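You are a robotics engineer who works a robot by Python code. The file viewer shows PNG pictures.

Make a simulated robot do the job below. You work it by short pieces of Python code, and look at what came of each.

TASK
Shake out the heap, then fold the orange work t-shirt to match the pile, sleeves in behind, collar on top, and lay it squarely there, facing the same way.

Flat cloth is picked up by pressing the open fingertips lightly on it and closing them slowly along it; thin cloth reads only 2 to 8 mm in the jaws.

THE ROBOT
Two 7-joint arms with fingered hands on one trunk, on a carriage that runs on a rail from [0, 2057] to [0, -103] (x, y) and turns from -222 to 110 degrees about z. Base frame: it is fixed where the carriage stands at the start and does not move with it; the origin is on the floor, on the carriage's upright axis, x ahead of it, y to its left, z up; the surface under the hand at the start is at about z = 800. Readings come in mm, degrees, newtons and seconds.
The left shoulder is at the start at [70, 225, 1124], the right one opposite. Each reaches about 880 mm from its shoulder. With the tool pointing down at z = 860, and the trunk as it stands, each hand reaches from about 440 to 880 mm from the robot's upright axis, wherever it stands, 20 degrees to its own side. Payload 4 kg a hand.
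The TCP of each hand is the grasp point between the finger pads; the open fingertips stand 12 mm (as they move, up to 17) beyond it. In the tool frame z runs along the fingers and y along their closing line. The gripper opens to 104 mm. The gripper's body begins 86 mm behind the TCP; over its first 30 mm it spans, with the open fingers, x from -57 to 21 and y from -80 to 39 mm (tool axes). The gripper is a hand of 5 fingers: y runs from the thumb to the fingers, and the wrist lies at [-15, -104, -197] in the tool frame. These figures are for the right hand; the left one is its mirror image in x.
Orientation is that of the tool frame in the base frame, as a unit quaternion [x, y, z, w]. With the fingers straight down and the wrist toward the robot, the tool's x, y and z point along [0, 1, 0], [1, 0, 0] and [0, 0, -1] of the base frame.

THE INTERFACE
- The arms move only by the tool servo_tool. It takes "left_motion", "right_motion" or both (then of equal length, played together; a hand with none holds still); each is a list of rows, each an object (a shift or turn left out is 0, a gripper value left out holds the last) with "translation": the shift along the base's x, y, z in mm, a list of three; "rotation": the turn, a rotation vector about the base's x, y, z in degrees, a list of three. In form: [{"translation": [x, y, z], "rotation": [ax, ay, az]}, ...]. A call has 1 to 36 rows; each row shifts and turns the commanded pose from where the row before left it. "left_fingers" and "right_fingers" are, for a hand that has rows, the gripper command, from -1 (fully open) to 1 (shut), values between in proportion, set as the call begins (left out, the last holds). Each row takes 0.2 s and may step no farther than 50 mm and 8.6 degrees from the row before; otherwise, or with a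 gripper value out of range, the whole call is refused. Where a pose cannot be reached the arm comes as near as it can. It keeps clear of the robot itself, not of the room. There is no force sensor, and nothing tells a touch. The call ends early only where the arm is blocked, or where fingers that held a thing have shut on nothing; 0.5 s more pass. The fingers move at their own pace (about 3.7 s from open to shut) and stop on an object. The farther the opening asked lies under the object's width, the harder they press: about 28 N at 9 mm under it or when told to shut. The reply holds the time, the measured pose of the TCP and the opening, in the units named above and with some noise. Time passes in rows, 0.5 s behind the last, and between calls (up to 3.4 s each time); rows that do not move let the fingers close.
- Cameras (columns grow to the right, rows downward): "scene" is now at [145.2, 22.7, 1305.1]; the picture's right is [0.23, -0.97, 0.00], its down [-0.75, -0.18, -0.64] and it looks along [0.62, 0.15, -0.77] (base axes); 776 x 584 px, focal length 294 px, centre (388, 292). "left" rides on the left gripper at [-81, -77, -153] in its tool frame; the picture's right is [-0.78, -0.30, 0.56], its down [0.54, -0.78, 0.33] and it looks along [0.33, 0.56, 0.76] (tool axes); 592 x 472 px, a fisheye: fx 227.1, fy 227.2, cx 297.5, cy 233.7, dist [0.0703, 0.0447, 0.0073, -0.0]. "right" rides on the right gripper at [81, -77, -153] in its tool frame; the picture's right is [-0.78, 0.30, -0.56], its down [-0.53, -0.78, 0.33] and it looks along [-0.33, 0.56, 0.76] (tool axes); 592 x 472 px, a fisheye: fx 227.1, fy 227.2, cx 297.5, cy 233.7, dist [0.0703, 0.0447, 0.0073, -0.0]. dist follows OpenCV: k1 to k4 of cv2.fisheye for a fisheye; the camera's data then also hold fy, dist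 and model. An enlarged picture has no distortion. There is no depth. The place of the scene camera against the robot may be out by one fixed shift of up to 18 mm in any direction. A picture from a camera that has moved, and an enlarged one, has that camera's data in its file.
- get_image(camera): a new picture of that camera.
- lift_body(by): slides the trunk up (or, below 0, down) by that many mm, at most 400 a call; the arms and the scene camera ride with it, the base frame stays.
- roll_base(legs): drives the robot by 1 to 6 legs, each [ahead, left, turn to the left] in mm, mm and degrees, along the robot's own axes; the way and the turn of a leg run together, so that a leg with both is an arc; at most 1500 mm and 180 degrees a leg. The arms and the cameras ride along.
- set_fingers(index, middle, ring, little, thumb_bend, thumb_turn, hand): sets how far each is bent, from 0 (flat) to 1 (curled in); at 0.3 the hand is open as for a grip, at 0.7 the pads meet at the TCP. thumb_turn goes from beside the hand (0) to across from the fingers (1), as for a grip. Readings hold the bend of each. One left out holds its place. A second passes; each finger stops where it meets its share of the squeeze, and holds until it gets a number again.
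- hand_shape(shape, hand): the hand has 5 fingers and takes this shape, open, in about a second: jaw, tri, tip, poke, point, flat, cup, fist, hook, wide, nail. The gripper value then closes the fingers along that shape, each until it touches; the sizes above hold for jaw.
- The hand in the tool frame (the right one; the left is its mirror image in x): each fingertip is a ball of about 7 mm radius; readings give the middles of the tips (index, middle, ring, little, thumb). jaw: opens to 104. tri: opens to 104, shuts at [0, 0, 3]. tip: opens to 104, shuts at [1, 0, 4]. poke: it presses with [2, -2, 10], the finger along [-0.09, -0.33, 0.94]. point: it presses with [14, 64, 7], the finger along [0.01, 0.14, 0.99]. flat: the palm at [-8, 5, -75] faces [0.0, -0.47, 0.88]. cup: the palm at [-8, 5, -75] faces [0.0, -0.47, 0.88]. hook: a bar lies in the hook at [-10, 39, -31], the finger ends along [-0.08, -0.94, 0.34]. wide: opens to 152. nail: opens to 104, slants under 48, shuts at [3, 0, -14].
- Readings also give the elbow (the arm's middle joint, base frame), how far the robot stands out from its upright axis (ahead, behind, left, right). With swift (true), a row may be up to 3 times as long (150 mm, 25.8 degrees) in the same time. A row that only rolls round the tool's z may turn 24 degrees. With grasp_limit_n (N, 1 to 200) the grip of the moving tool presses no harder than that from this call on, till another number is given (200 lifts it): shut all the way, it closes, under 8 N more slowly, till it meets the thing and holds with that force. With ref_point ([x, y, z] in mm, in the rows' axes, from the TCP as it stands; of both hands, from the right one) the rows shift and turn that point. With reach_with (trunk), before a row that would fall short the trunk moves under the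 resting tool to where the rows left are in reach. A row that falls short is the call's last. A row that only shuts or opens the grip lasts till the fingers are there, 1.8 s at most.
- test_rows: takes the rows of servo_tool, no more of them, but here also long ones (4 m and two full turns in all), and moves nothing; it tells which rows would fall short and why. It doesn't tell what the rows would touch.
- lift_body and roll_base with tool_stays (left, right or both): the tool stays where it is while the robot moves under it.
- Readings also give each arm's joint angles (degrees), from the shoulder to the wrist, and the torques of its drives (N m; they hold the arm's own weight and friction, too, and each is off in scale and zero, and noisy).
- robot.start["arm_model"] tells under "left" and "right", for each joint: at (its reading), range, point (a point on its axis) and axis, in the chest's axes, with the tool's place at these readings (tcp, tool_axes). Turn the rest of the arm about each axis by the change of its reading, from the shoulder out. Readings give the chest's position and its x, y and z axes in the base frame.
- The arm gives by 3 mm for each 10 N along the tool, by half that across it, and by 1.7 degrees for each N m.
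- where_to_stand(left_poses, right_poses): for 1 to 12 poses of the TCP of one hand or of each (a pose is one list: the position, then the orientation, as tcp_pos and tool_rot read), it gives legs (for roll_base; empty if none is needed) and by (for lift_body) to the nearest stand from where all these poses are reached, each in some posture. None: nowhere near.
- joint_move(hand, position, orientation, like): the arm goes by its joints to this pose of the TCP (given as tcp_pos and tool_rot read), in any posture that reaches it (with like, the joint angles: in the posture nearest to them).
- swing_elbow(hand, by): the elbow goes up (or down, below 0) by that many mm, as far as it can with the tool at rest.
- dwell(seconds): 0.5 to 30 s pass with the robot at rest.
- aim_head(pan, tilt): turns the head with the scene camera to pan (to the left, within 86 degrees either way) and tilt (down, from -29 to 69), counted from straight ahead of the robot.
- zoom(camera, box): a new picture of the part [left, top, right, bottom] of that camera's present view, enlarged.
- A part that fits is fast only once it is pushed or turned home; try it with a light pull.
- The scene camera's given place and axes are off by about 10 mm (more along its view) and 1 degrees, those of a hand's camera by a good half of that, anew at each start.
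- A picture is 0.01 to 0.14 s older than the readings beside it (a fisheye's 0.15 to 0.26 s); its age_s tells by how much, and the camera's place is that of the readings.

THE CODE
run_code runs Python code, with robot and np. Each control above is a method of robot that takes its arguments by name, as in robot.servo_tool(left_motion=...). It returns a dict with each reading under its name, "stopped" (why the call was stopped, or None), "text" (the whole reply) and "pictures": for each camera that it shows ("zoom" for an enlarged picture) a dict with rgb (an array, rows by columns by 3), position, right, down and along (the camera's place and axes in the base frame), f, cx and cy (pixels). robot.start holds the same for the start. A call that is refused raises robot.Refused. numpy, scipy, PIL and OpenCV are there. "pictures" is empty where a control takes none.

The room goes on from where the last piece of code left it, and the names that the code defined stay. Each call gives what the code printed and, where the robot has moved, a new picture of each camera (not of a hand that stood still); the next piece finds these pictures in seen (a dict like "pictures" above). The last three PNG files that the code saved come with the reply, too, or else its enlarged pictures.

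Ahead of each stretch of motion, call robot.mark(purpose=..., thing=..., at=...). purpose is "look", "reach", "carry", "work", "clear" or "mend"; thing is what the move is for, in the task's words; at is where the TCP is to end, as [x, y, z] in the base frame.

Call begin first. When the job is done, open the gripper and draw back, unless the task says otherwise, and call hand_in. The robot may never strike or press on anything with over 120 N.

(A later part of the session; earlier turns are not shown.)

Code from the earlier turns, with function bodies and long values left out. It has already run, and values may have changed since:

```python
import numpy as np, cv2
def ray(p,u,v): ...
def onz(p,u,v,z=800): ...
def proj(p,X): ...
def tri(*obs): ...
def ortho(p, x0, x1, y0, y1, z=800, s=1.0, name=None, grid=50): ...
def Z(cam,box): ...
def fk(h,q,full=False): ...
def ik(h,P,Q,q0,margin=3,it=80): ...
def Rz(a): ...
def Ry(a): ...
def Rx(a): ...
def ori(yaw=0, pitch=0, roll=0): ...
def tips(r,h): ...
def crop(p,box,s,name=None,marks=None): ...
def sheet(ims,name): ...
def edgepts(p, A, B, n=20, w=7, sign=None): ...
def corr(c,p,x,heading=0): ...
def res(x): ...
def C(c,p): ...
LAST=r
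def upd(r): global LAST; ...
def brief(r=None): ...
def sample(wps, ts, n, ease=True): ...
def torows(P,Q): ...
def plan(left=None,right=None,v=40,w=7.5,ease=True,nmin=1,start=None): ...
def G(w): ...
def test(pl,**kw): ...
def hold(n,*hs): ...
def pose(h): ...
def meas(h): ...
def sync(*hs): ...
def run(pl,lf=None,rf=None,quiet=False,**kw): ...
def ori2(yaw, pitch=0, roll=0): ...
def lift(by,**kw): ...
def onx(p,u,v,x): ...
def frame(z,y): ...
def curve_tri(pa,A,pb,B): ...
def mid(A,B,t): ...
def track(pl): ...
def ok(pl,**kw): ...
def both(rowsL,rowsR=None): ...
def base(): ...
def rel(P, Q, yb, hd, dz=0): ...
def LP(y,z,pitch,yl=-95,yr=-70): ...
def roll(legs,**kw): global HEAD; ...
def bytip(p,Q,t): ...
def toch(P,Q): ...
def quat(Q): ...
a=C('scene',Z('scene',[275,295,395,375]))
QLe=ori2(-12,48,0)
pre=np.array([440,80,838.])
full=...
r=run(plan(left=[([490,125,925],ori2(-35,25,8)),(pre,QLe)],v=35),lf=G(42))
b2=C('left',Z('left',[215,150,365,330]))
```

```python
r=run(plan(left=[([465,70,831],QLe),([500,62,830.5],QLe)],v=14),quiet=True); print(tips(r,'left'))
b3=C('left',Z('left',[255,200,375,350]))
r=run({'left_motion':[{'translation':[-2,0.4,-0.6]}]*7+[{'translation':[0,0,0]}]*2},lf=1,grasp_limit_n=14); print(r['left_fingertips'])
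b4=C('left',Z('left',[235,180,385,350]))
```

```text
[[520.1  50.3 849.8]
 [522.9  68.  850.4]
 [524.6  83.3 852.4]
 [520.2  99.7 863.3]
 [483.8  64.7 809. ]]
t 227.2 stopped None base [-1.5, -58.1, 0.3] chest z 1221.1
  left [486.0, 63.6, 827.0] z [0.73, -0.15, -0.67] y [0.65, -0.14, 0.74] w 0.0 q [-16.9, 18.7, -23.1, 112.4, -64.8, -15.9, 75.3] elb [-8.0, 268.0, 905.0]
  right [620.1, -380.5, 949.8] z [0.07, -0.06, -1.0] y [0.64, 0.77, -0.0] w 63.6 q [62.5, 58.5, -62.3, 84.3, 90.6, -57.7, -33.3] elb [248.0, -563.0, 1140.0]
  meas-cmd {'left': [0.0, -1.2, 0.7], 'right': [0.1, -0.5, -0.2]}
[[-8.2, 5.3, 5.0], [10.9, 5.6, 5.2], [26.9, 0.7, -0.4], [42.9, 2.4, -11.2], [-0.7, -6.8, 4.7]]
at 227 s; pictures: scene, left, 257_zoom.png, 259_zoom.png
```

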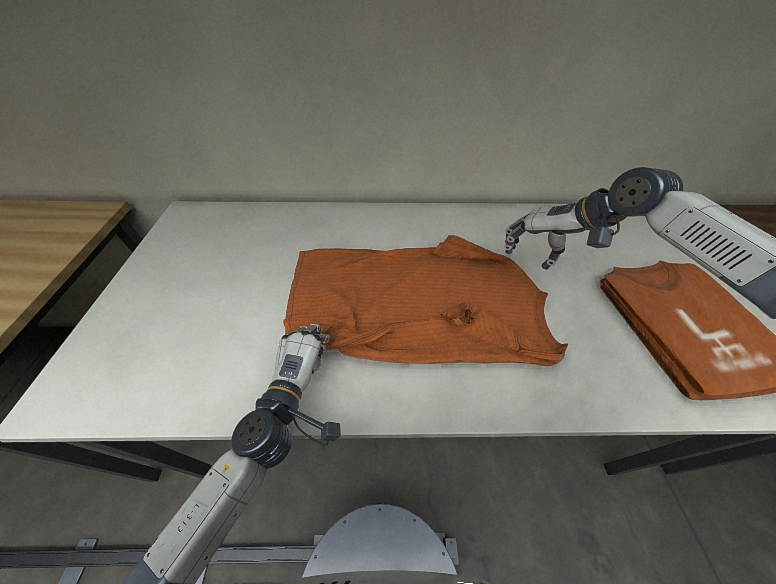

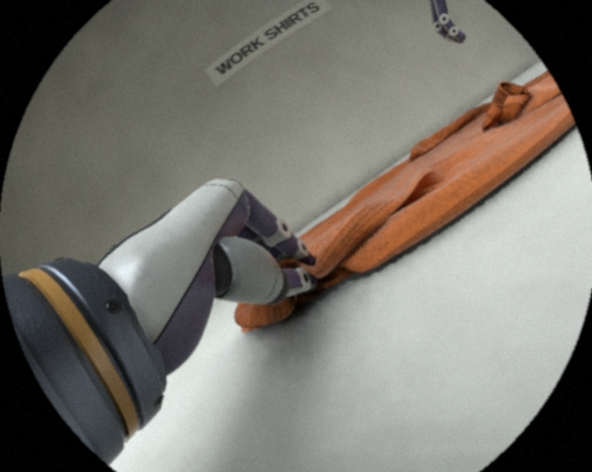

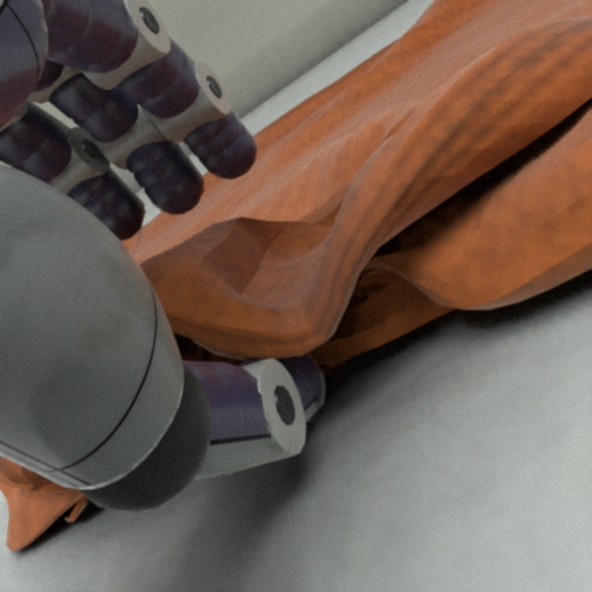

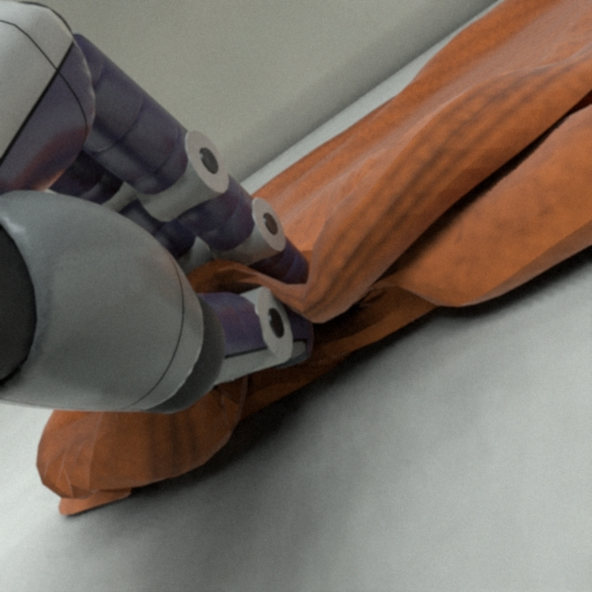

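```python
QLf=ori2(-5,-38,0)
pl=plan(left=[([476,66,862],ori2(-12,35,0)),([502,68,895],ori2(-10,10,0)),([550,68,880],ori2(-7,-18,0)),([584,68,836],QLf)],v=22,w=6.5)
if ok(pl):
    robot.mark(purpose='mend',thing='orange work t-shirt (fold the hem end of the near side over)',at=[584,68,836])
    r=run(pl); print(r['left_fingertips'])
    zs=C('scene',Z('scene',[240,200,570,420])); ortho(zs,350,900,-540,240,z=808,s=1.5,name='a.png')
```

```text
14 rows OK
t 230.5 stopped None base [-1.5, -58.1, 0.3] chest z 1221.0
  left [583.6, 67.2, 837.3] z [-0.61, 0.05, -0.79] y [0.79, -0.07, -0.61] w 0.0 q [51.2, 11.8, -41.9, 62.7, 39.1, -99.8, 24.2] elb [340.0, 224.0, 1022.0]
  right [620.2, -380.5, 949.8] z [0.07, -0.06, -1.0] y [0.64, 0.77, -0.0] w 63.6 q [62.5, 58.5, -62.4, 84.3, 90.6, -57.7, -33.3] elb [248.0, -563.0, 1140.0]
  meas-cmd {'left': [-0.4, -0.8, 1.3], 'right': [0.2, -0.5, -0.2]}
[[-12.3, 4.3, 5.1], [10.8, 4.8, 5.5], [26.9, 0.7, -0.4], [42.9, 2.4, -11.2], [-0.9, -5.1, 4.4]]
at 231 s; pictures: scene, left, a.png
```

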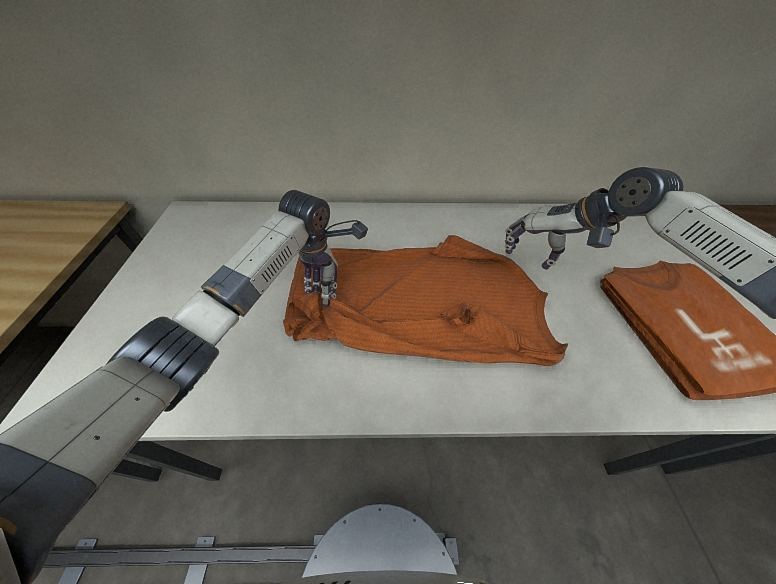

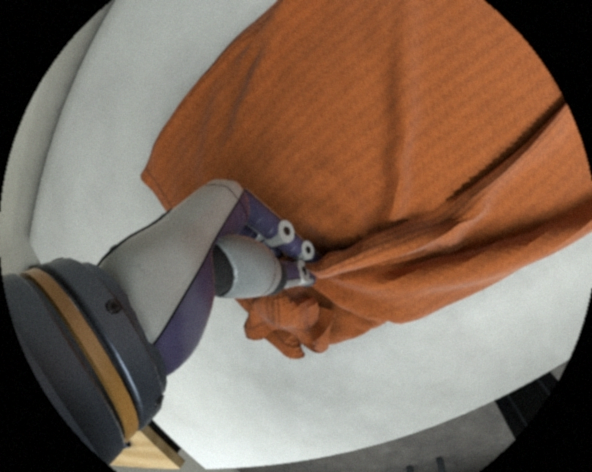

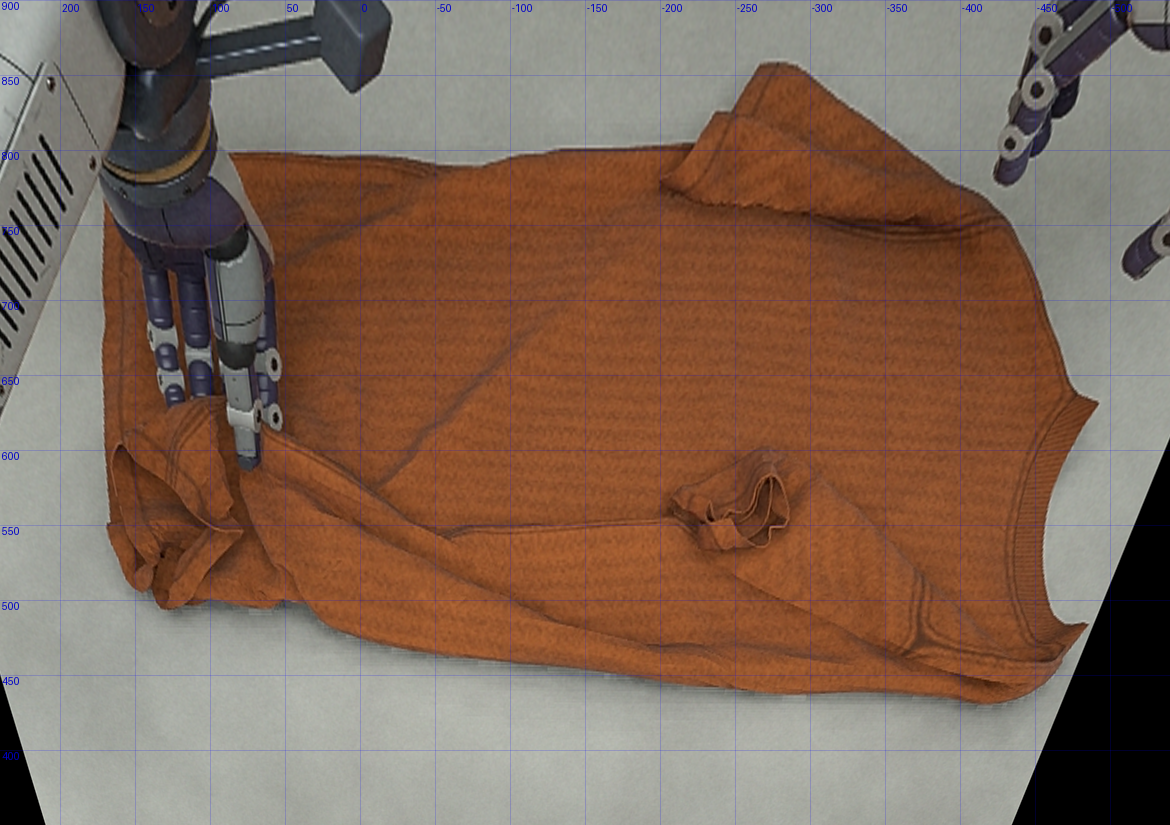

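```python
a=C('scene',Z('scene',[275,285,355,350])); b=C('left',Z('left',[235,255,355,370])); c=C('right',Z('right',[100,2,190,92]))
```

```text
at 231 s; pictures: 265_zoom.png, 266_zoom.png, 267_zoom.png
```

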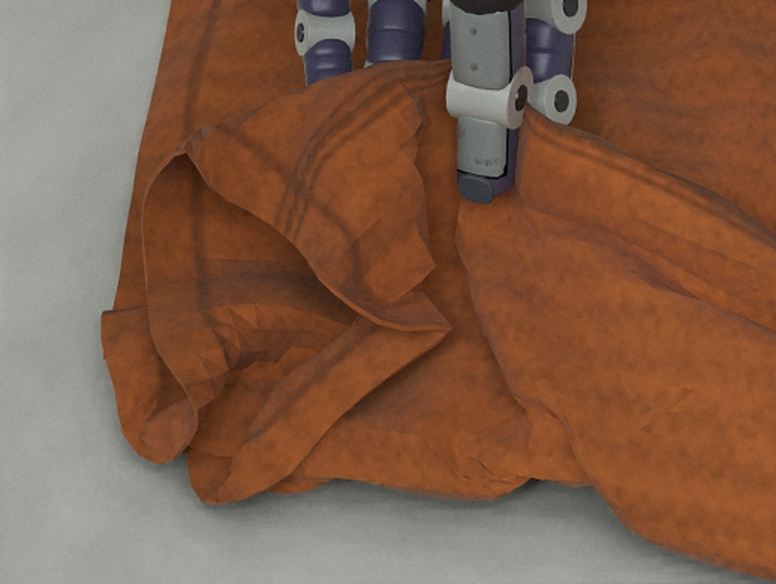

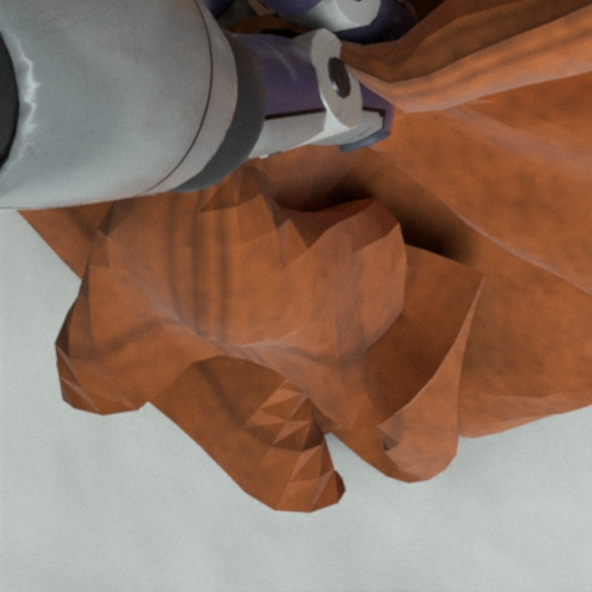

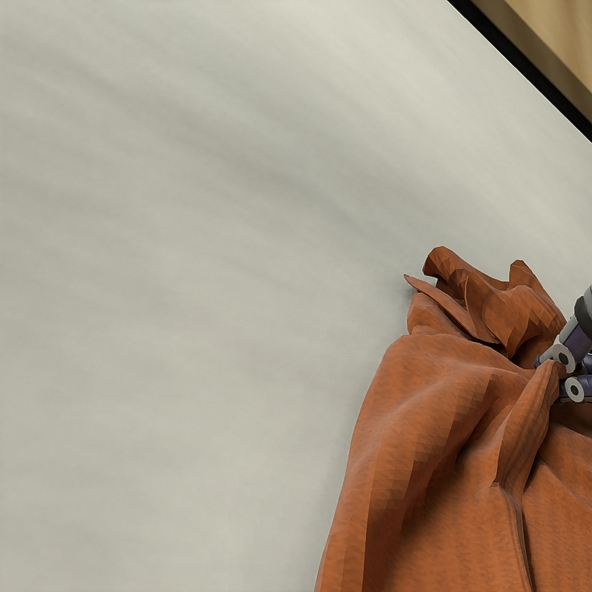

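```python
robot.mark(purpose='clear',thing='orange work t-shirt (hem end)',at=[600,190,940])
pl=plan(left=[([600,68,845],QLf),([630,72,880],ori2(-5,-30,0)),([590,170,945],ori2(-45,0,5))],v=22,w=6.5)
pl['left_motion']=hold(3,'left')['left_motion']+pl['left_motion']
if ok(pl):
    r=run(pl,lf=G(40))
    zs=C('scene',Z('scene',[240,200,570,420])); ortho(zs,350,900,-540,240,z=808,s=1.5,name='a.png')
```

```text
14 rows OK
t 235.3 stopped None base [-1.5, -58.1, 0.3] chest z 1220.6
  left [589.9, 169.5, 945.6] z [0.07, 0.06, -1.0] y [0.7, -0.71, 0.0] w 38.5 q [40.2, 41.8, -31.3, 99.5, 60.4, -74.9, -14.9] elb [249.0, 386.0, 1033.0]
  right [620.3, -380.8, 949.4] z [0.06, -0.06, -1.0] y [0.64, 0.77, -0.0] w 63.6 q [62.5, 58.5, -62.3, 84.3, 90.6, -57.8, -33.3] elb [248.0, -563.0, 1140.0]
  meas-cmd {'left': [-0.1, -0.5, 0.6], 'right': [0.3, -0.8, -0.6]}
at 235 s; pictures: scene, left, a.png
```

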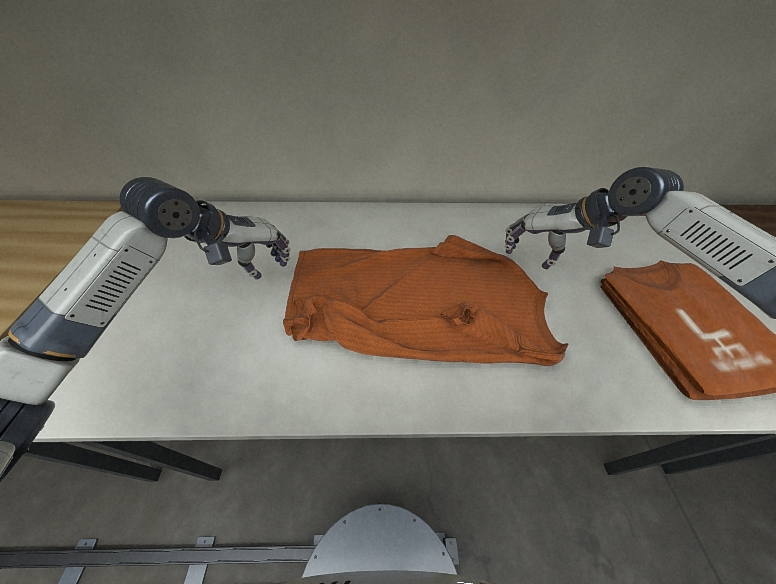

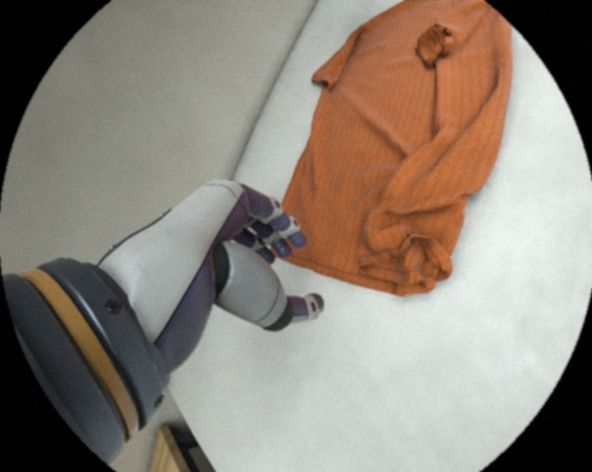

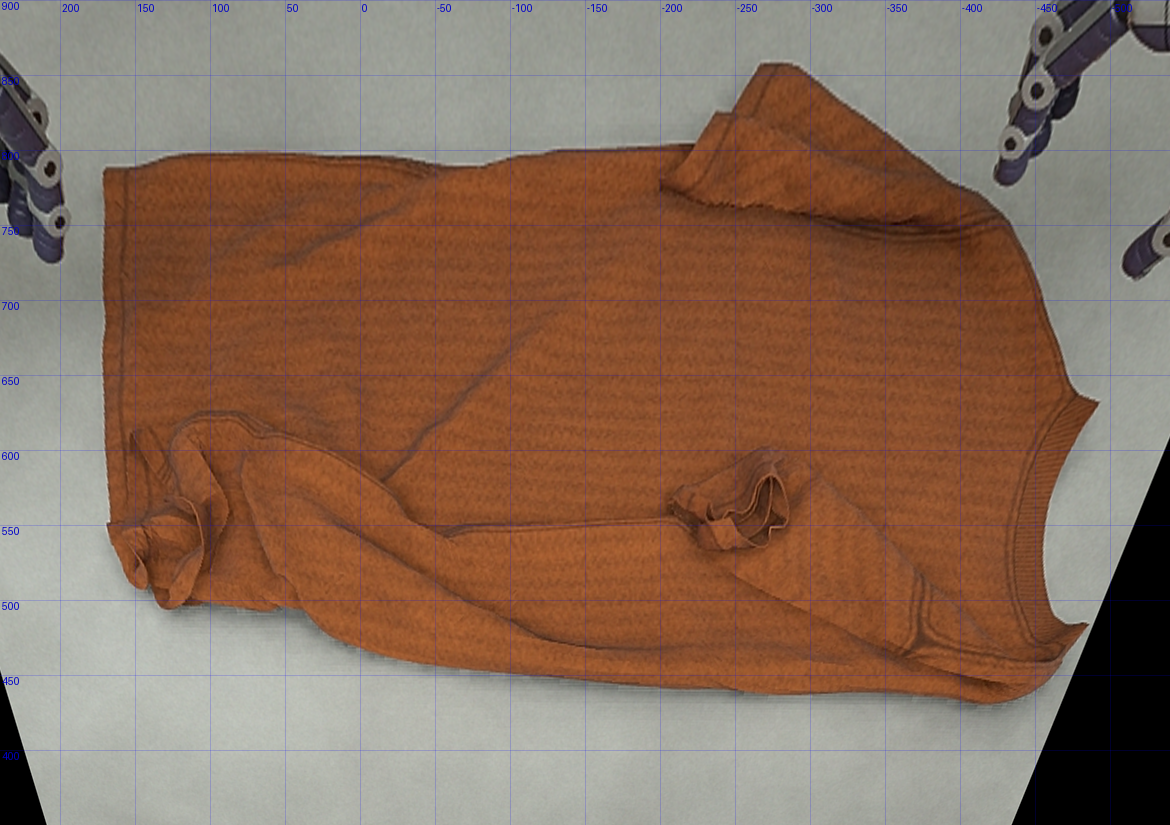

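```python
a=C('scene',Z('scene',[275,285,355,350])); b=C('left',Z('left',[350,195,470,305])); c=C('right',Z('right',[100,2,190,92]))
```

```text
at 235 s; pictures: 272_zoom.png, 273_zoom.png, 274_zoom.png
```

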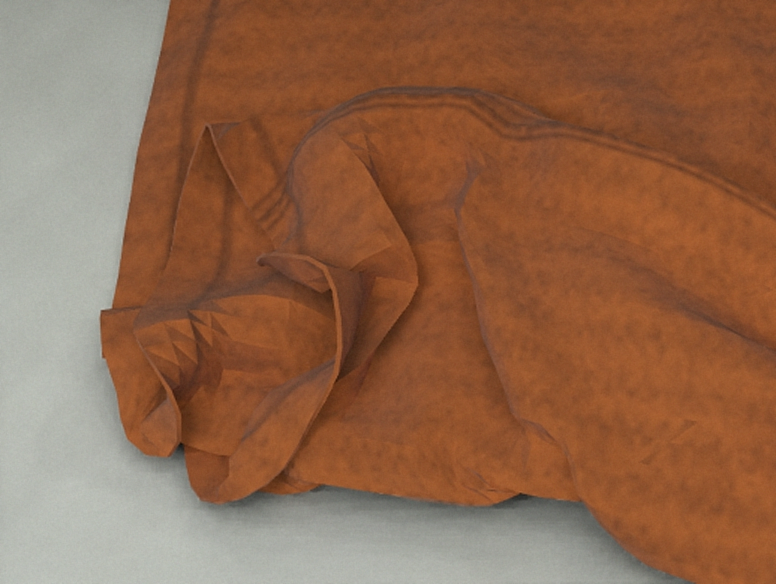

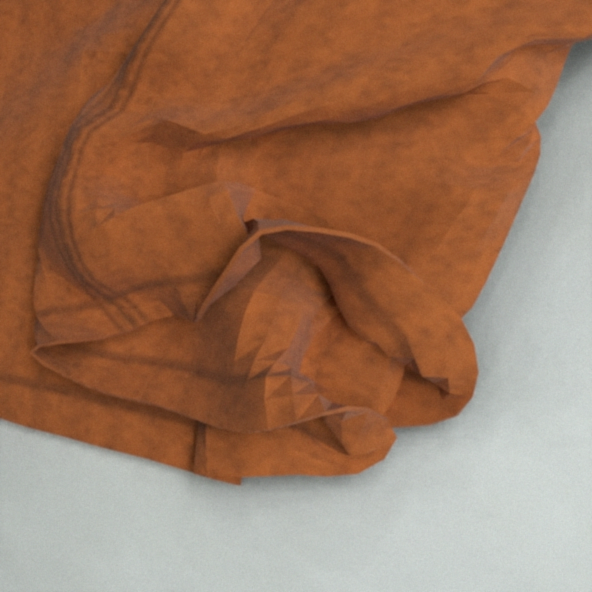

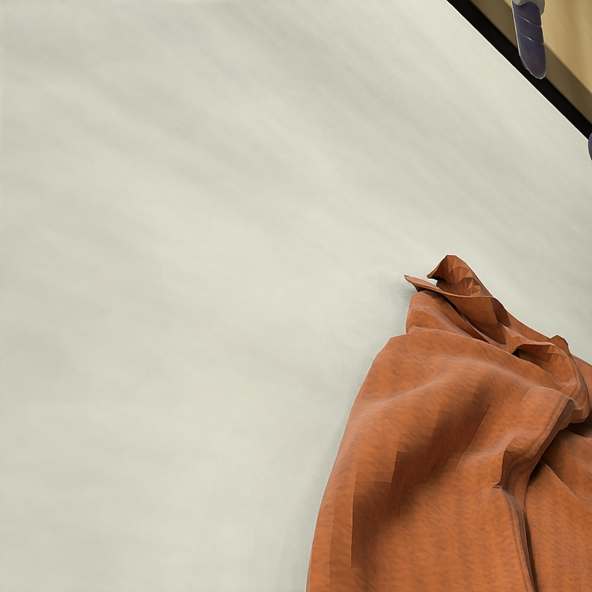

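```python
f1=C('scene',Z('scene',[420,225,540,275])); f2=C('right',Z('right',[275,165,335,300])); f3=C('left',Z('left',[300,15,380,115]))
ortho(f1,700,900,-470,-180,z=806,s=3,name='a.png',grid=20)
```

```text
at 235 s; pictures: a.png
```

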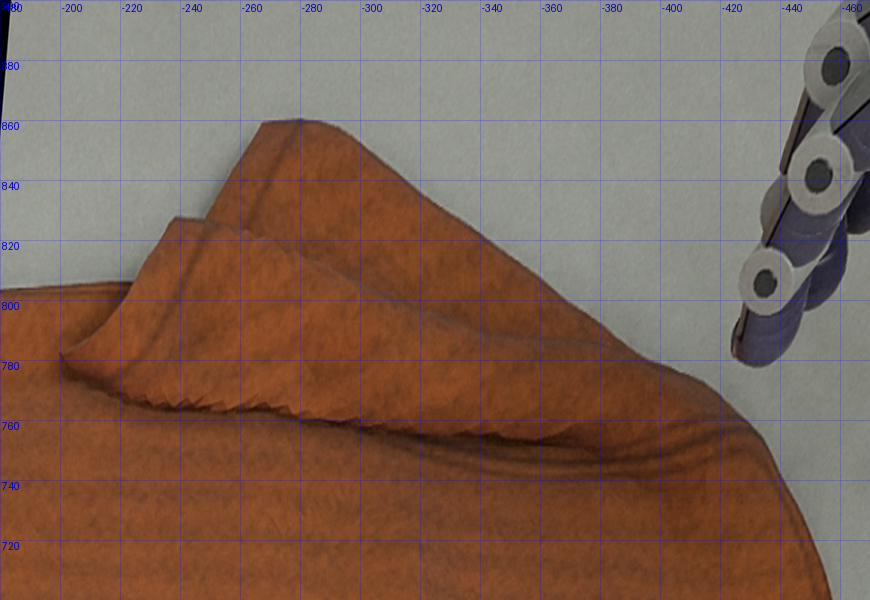

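```python
QLg=ori2(32,1.5,3); QRg=ori2(6,-4.5,0)
gL=np.array([762,140,811.]); gR=np.array([821,-286,814.])
def farfold(gL,gR):
    L=[(gL+[-18,-8,22],Ry(-8)@QLg),([712,134,858],Ry(-28)@QLg),([680,134,856],Ry(-45)@QLg),([652,134,838],Ry(-55)@QLg)]
    Rr=[(gR+[-28,0,42],Ry(-10)@QRg),([725,-286,900],Ry(-30)@QRg),([650,-286,885],Ry(-48)@QRg),([600,-286,845],Ry(-58)@QRg)]
    return L,Rr
L,Rr=farfold(gL,gR)
L=[(gL+[-15,0,60],QLg),(gL,QLg)]+L; Rr=[(gR+[-15,0,60],QRg),(gR,QRg)]+Rr
for hd,dz in((10,-110),(8,-140)):
    ok(plan(left=[rel(*x,-58,hd,dz) for x in L],right=[rel(*x,-58,hd,dz) for x in Rr]))
```

```text
21 rows OK
21 rows OK
at 235 s; pictures: scene
```

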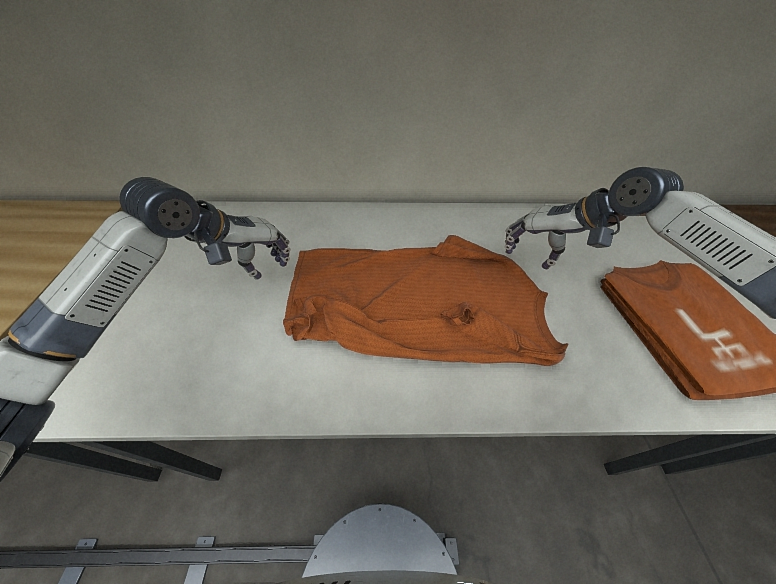

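```python
robot.mark(purpose='reach',thing='orange work t-shirt (far sleeve and hem corner)',at=gR.tolist())
pL=(gL+[-15,0,62],QLg); pR=(gR+[-15,0,62],QRg)
pl=plan(left=[rel(*pL,-58,10,-110)],right=[rel(*pR,-58,10,-110)],v=40)
if ok(pl):
    run(pl,lf=G(37),rf=G(42),quiet=True); roll([[0,0,10-LAST['robot x, y, heading'][2]]]); lift(-110); brief()
    lc=C('left',robot.get_image(camera='left')['pictures']['left']); rc=C('right',robot.get_image(camera='right')['pictures']['right'])
    sheet([ortho(lc,680,880,20,220,z=803,s=3,grid=20),ortho(rc,700,900,-400,-180,z=806,s=3,grid=20)],'a.png')
```

```text
10 rows OK
t 239.3 stopped None base [1.6, -60.8, 9.7] chest z 1220.6
  left [746.1, 141.4, 983.5] z [-0.0, 0.06, -1.0] y [0.85, 0.53, 0.03] w 37.0 q [71.3, -3.3, -47.1, 42.7, 11.0, -81.6, 53.3] elb [356.0, 198.0, 1125.0]
  right [805.7, -285.8, 986.4] z [-0.08, -0.01, -1.0] y [0.99, 0.1, -0.08] w 40.0 q [78.1, 37.1, -68.5, 50.7, 64.4, -63.6, 16.9] elb [415.0, -407.0, 1170.0]
t 241.2 stopped None base [1.6, -60.9, 9.7] chest z 1110.9
  left [746.2, 140.9, 874.5] z [-0.0, 0.06, -1.0] y [0.85, 0.53, 0.03] w 37.0 q [71.3, -3.3, -47.1, 42.7, 11.1, -81.6, 53.3] elb [356.0, 198.0, 1015.0]
  right [805.8, -286.5, 877.0] z [-0.08, -0.01, -1.0] y [0.99, 0.1, -0.08] w 40.0 q [78.1, 37.1, -68.4, 50.7, 64.3, -63.6, 16.9] elb [415.0, -407.0, 1060.0]
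at 241 s; pictures: scene, right, left, a.png
```

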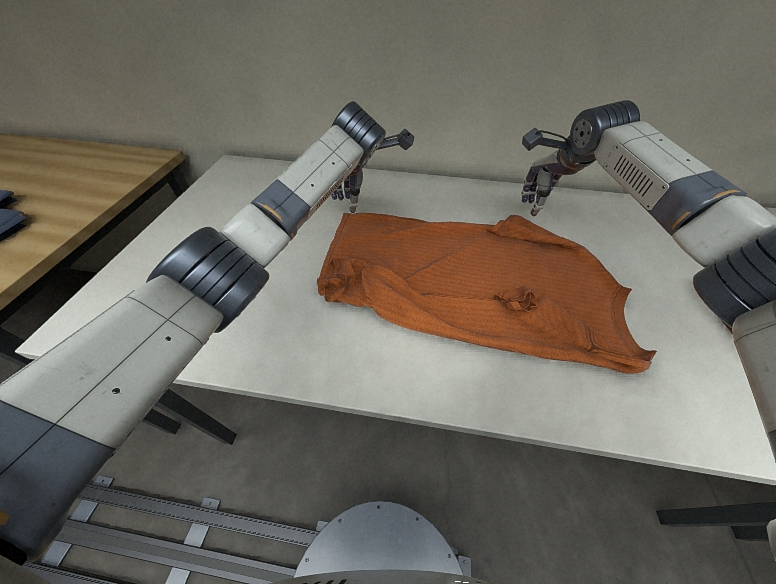

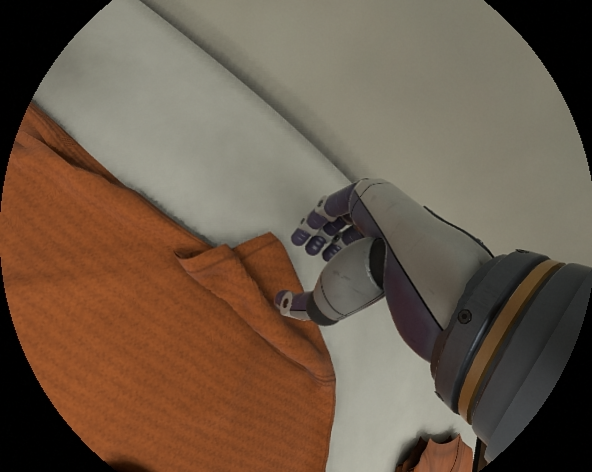

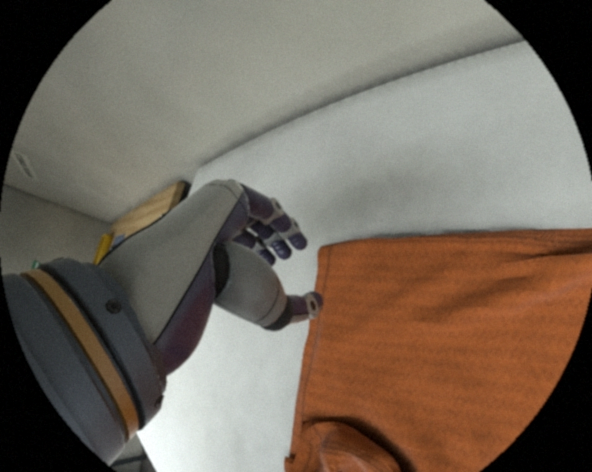

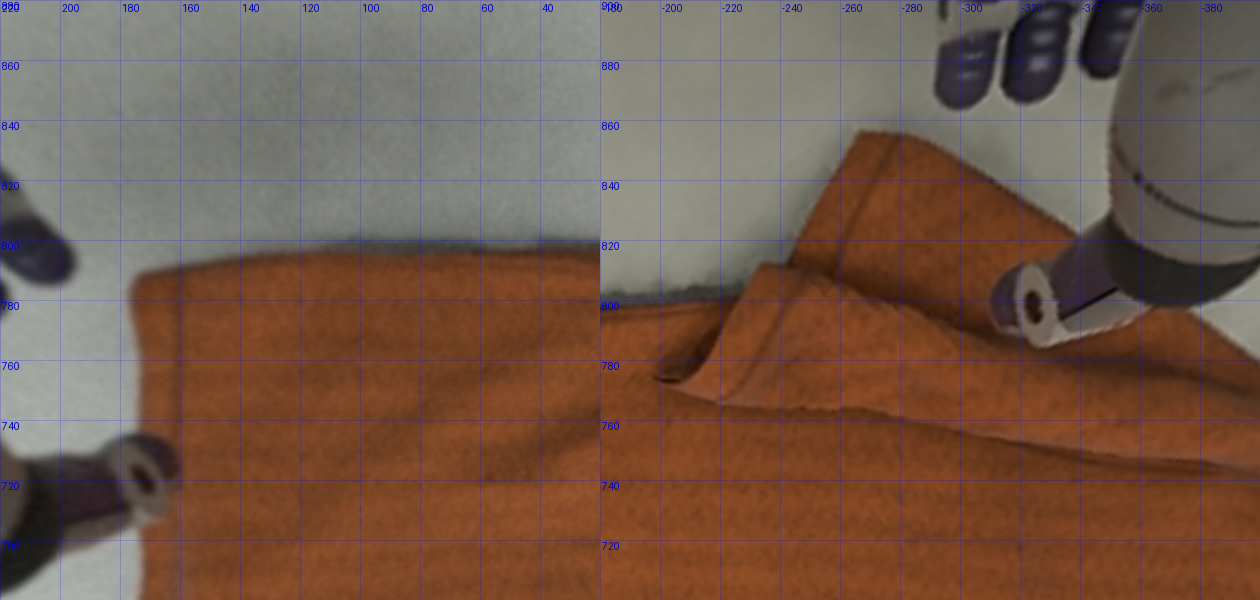

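```python
QRg=ori2(15,0,-2)
gL=np.array([762,144,810.]); gR=np.array([824,-284,811.])
pl=plan(left=[(gL+[-2,0,25],QLg),(gL,QLg)],right=[(gR+[-2,0,25],QRg),(gR,QRg)],v=15)
if ok(pl):
    r=run(pl,rf=G(38)); print(tips(r,'left'),tips(r,'right'))
    a=Z('left',[245,200,365,350]); b=Z('right',[230,200,350,350])
```

```text
5 rows OK
t 242.7 stopped None base [1.6, -60.9, 9.7] chest z 1111.0
  left [761.7, 142.7, 813.9] z [-0.0, 0.05, -1.0] y [0.85, 0.53, 0.03] w 37.0 q [74.4, -6.1, -63.1, 26.4, 24.4, -67.4, 57.8] elb [360.0, 179.0, 1028.9]
  right [824.0, -283.8, 813.3] z [0.01, -0.04, -1.0] y [0.97, 0.26, 0.0] w 37.0 q [72.2, 34.0, -67.1, 43.2, 67.4, -50.7, 2.3] elb [415.0, -392.0, 1029.0]
  meas-cmd {'left': [-0.3, -1.3, 3.9], 'right': [0.0, 0.2, 2.3]}
[[786.  150.8 810.2]
 [777.9 165.  811.7]
 [768.9 180.  815.7]
 [764.  193.5 828.9]
 [738.7 129.7 809.8]] [[ 847.9 -271.4  809.8]
 [ 851.7 -287.6  810.2]
 [ 857.7 -303.2  814.7]
 [ 862.6 -317.1  827.5]
 [ 797.7 -290.7  810.5]]
at 243 s; pictures: scene, right, left, 290_zoom.png, 291_zoom.png
```

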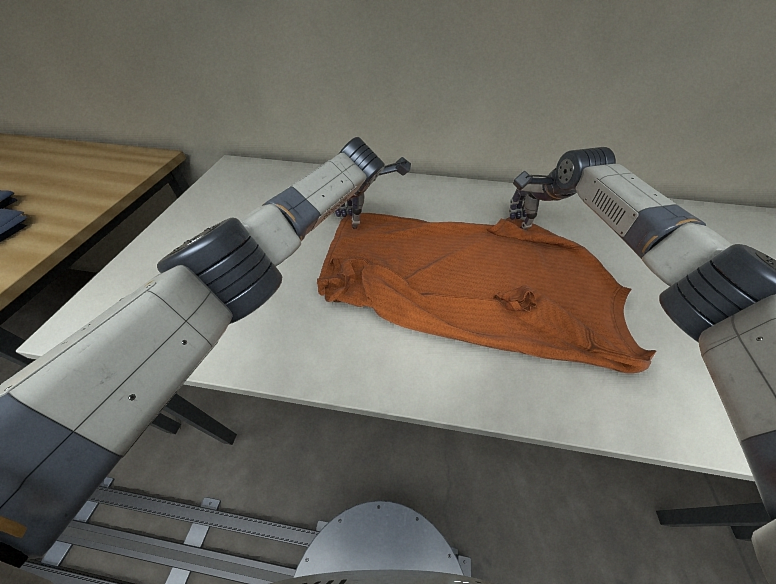

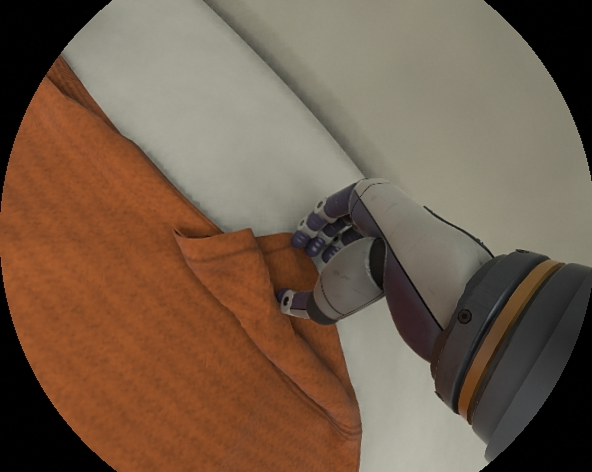

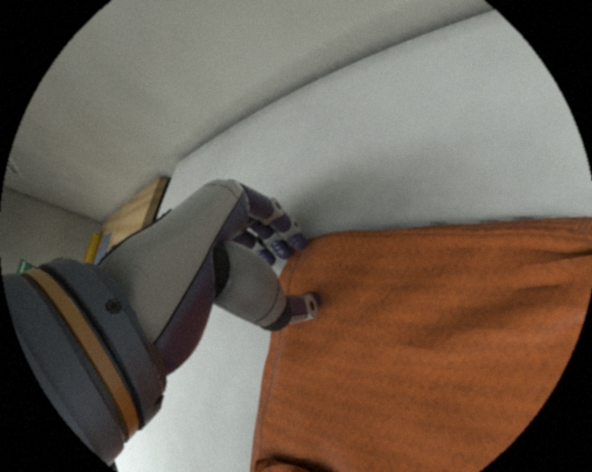

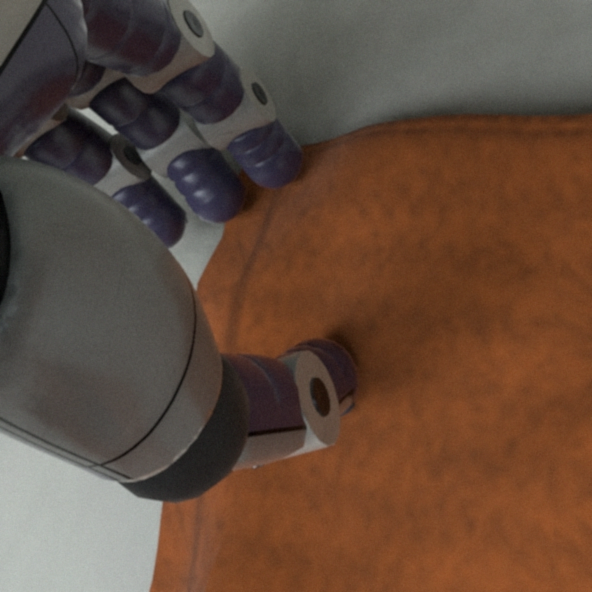

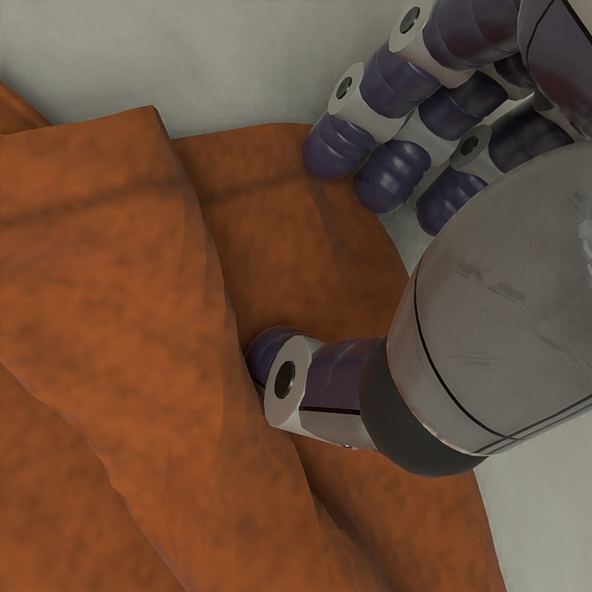

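```python
pl={'left_motion':[{'translation':[-2.1,-1.3,0.1]}]*7+[{'translation':[0,0,0]}]*3,'right_motion':[{'translation':[-1.4,-0.4,0]}]*7+[{'translation':[0,0,0]}]*3}
r=run(pl,lf=1,rf=1,grasp_limit_n=200); print(r['left_fingertips'],r['right_fingertips'])
a=Z('left',[245,200,365,350]); b=Z('right',[230,200,350,350])
```

```text
t 245.5 stopped None base [1.6, -60.9, 9.7] chest z 1110.9
  left [747.9, 133.6, 814.6] z [-0.0, 0.06, -1.0] y [0.85, 0.53, 0.03] w 0.0 q [75.3, -1.3, -74.5, 36.8, 32.8, -70.9, 64.7] elb [359.0, 206.0, 1030.0]
  right [814.3, -286.1, 813.5] z [0.01, -0.04, -1.0] y [0.97, 0.26, 0.0] w 0.0 q [71.2, 36.6, -67.4, 48.1, 66.4, -51.3, 5.0] elb [408.0, -406.0, 1027.0]
  meas-cmd {'left': [0.6, -1.3, 3.9], 'right': [0.1, 0.7, 2.5]}
[[-7.1, 4.3, 4.7], [12.5, 3.0, 5.0], [26.5, -0.1, 1.0], [42.1, 0.9, -11.4], [0.7, -9.9, 3.2]] [[7.1, 3.9, 4.8], [-11.0, 3.4, 3.7], [-27.9, -0.5, 0.3], [-43.0, 0.5, -11.7], [0.8, -7.0, 3.2]]
at 246 s; pictures: scene, right, left, 294_zoom.png, 295_zoom.png
```

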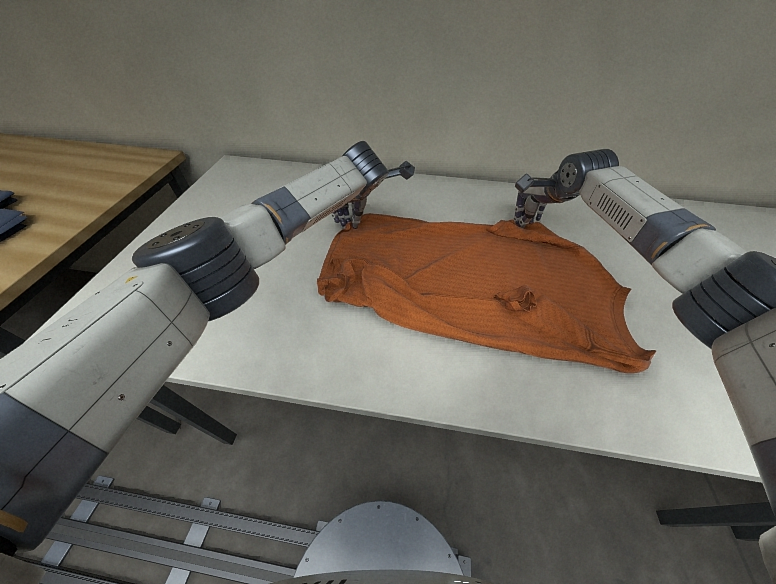

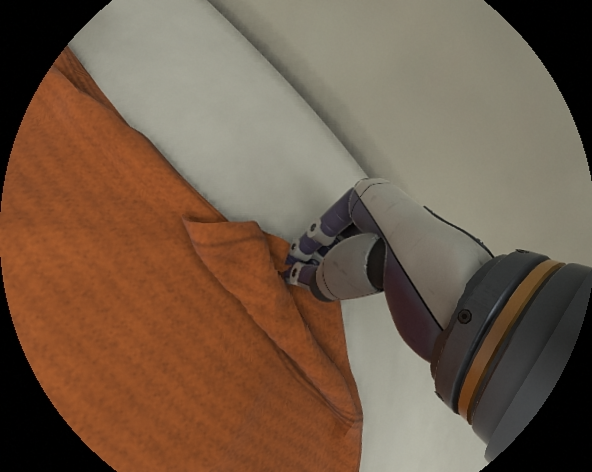

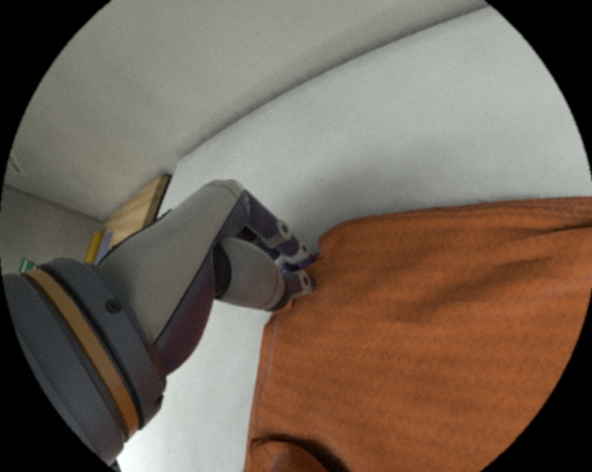

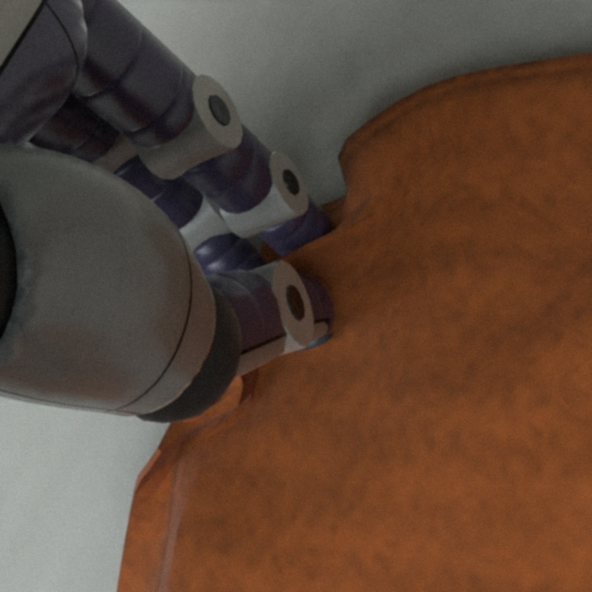

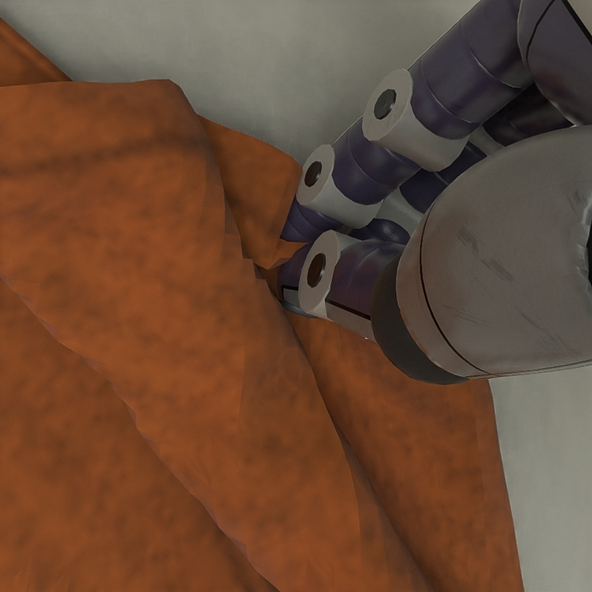

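```python
robot.mark(purpose='work',thing='orange work t-shirt (fold the far side and sleeve in)',at=[545,-280,858])
r=run(plan(left=[([740,133,838],Ry(-8)@QLg)],right=[([814,-286,858],Ry(-6)@QRg)],v=14)); print(r['left_fingertips'],r['right_fingertips'])
a=Z('left',[225,180,385,370]); b=Z('right',[200,180,370,370])
```

```text
t 247.6 stopped None base [1.6, -60.9, 9.7] chest z 1110.9
  left [739.7, 132.7, 836.1] z [0.13, 0.06, -0.99] y [0.84, 0.53, 0.14] w 0.0 q [73.7, 6.5, -75.3, 54.6, 27.0, -74.5, 74.3] elb [349.0, 251.0, 1020.0]
  right [814.4, -285.9, 857.1] z [0.11, -0.03, -0.99] y [0.96, 0.26, 0.1] w 0.0 q [71.9, 41.9, -66.4, 59.0, 61.6, -51.0, 11.6] elb [396.0, -434.0, 1036.0]
  meas-cmd {'left': [-0.3, -0.3, -1.9], 'right': [0.4, 0.1, -0.9]}
[[-7.1, 3.5, 3.6], [12.1, 2.8, 6.8], [26.5, -0.1, 1.0], [42.1, 0.9, -11.4], [0.4, -11.0, 3.8]] [[7.1, 3.9, 4.8], [-11.0, 3.4, 3.7], [-27.9, -0.5, 0.3], [-43.0, 0.5, -11.7], [0.8, -7.0, 3.2]]
at 248 s; pictures: scene, right, left, 298_zoom.png, 299_zoom.png
```

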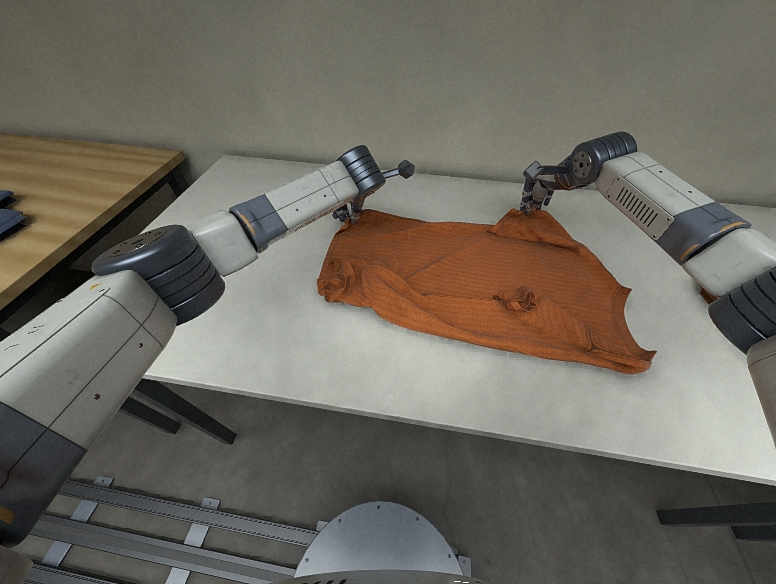

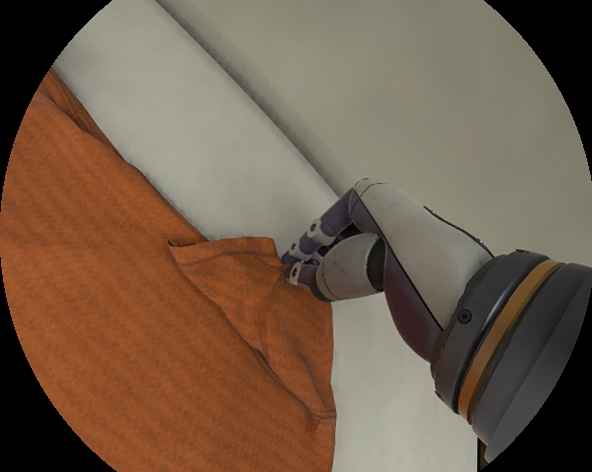

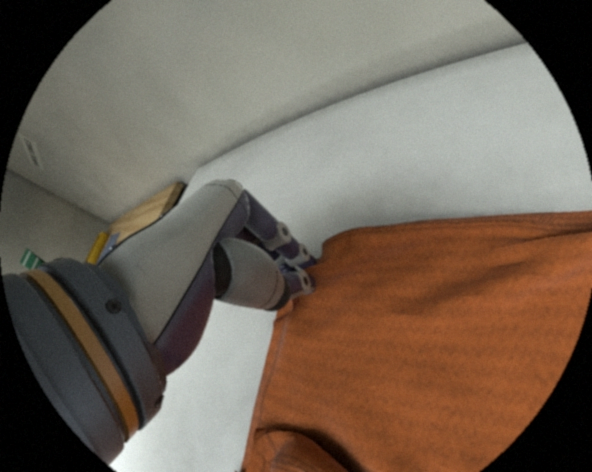

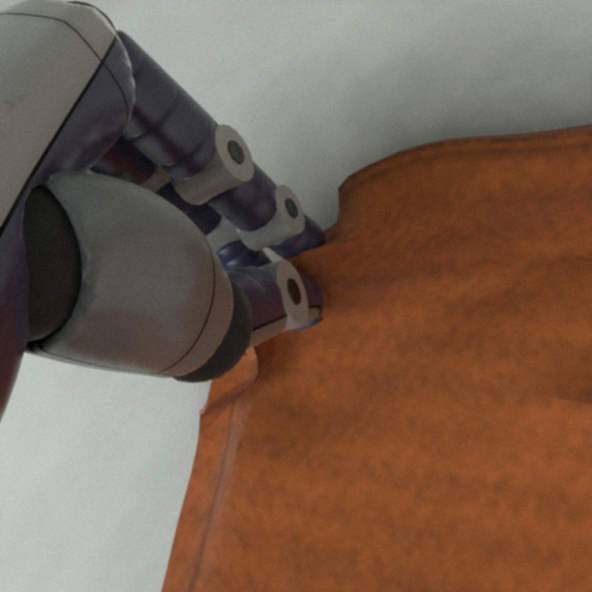

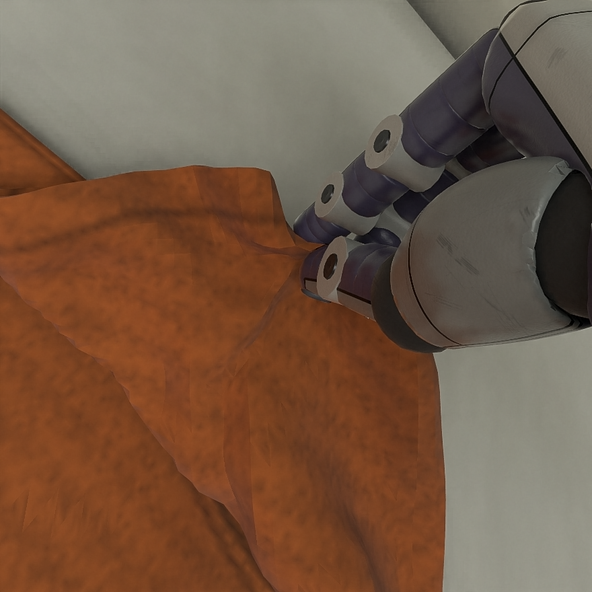

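```python
def body(h,P,Q):
    s=1 if h=='right' else -1
    return {k:(np.array(P)+Q@np.array([s*v[0],v[1],v[2]])).round() for k,v in dict(wrist=[-15,-104,-197],cam=[81,-77,-153],thumbbase=[0,-60,-75],little=[-50,10,-15]).items()}
L=[([720,135,858],Ry(-22)@QLg),([695,137,864],Ry(-35)@QLg),([672,139,858],Ry(-45)@QLg),([655,140,846],Ry(-52)@QLg)]
Rr=[([775,-286,915],Ry(-20)@QRg),([705,-286,945],Ry(-36)@QRg),([625,-285,922],Ry(-48)@QRg),([570,-283,880],Ry(-55)@QRg)]
print(body('left',*L[-1]),body('right',*Rr[-1]))
pl=plan(left=L,right=Rr,v=25,w=6)
if ok(pl):
    r=run(pl); print(r['left_fingertips'],r['right_fingertips'])
    lc=C('left',robot.get_image(camera='left')['pictures']['left']); rc=C('right',robot.get_image(camera='right')['pictures']['right']); zs=C('scene',Z('scene',[290,190,680,400]))
    ortho(zs,350,900,-540,240,z=812,s=1.5,name='a.png')
```

```text
{'wrist': array([443.,  86., 891.]), 'cam': array([526.,  22., 919.]), 'thumbbase': array([566., 104., 851.]), 'little': array([630., 187., 843.])} {'wrist': array([ 352., -318.,  913.]), 'cam': array([ 392., -220.,  887.]), 'thumbbase': array([ 475., -296.,  875.]), 'little': array([ 569., -328.,  908.])}
13 rows OK
t 250.6 stopped None base [1.6, -60.9, 9.7] chest z 1110.8
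  left [655.0, 139.6, 845.2] z [0.78, 0.06, -0.62] y [0.5, 0.53, 0.68] w 0.0 q [58.0, 26.0, -86.5, 94.8, -26.0, -80.9, 120.2] elb [270.0, 350.0, 945.0]
  right [570.2, -282.2, 879.1] z [0.82, -0.03, -0.57] y [0.55, 0.26, 0.79] w 0.0 q [24.4, 76.8, -62.6, 129.4, -48.2, -60.2, 100.0] elb [212.0, -582.0, 1028.0]
  meas-cmd {'left': [0.0, -0.4, -0.8], 'right': [0.2, 0.8, -0.9]}
[[-7.1, 4.3, 6.2], [12.1, 2.8, 6.8], [26.5, -0.1, 1.0], [42.1, 0.9, -11.4], [1.1, -9.6, 4.0]] [[7.1, 3.9, 4.8], [-11.0, 3.4, 3.7], [-27.9, -0.5, 0.3], [-43.0, 0.5, -11.7], [0.8, -7.0, 3.2]]
at 251 s; pictures: scene, right, left, a.png
```

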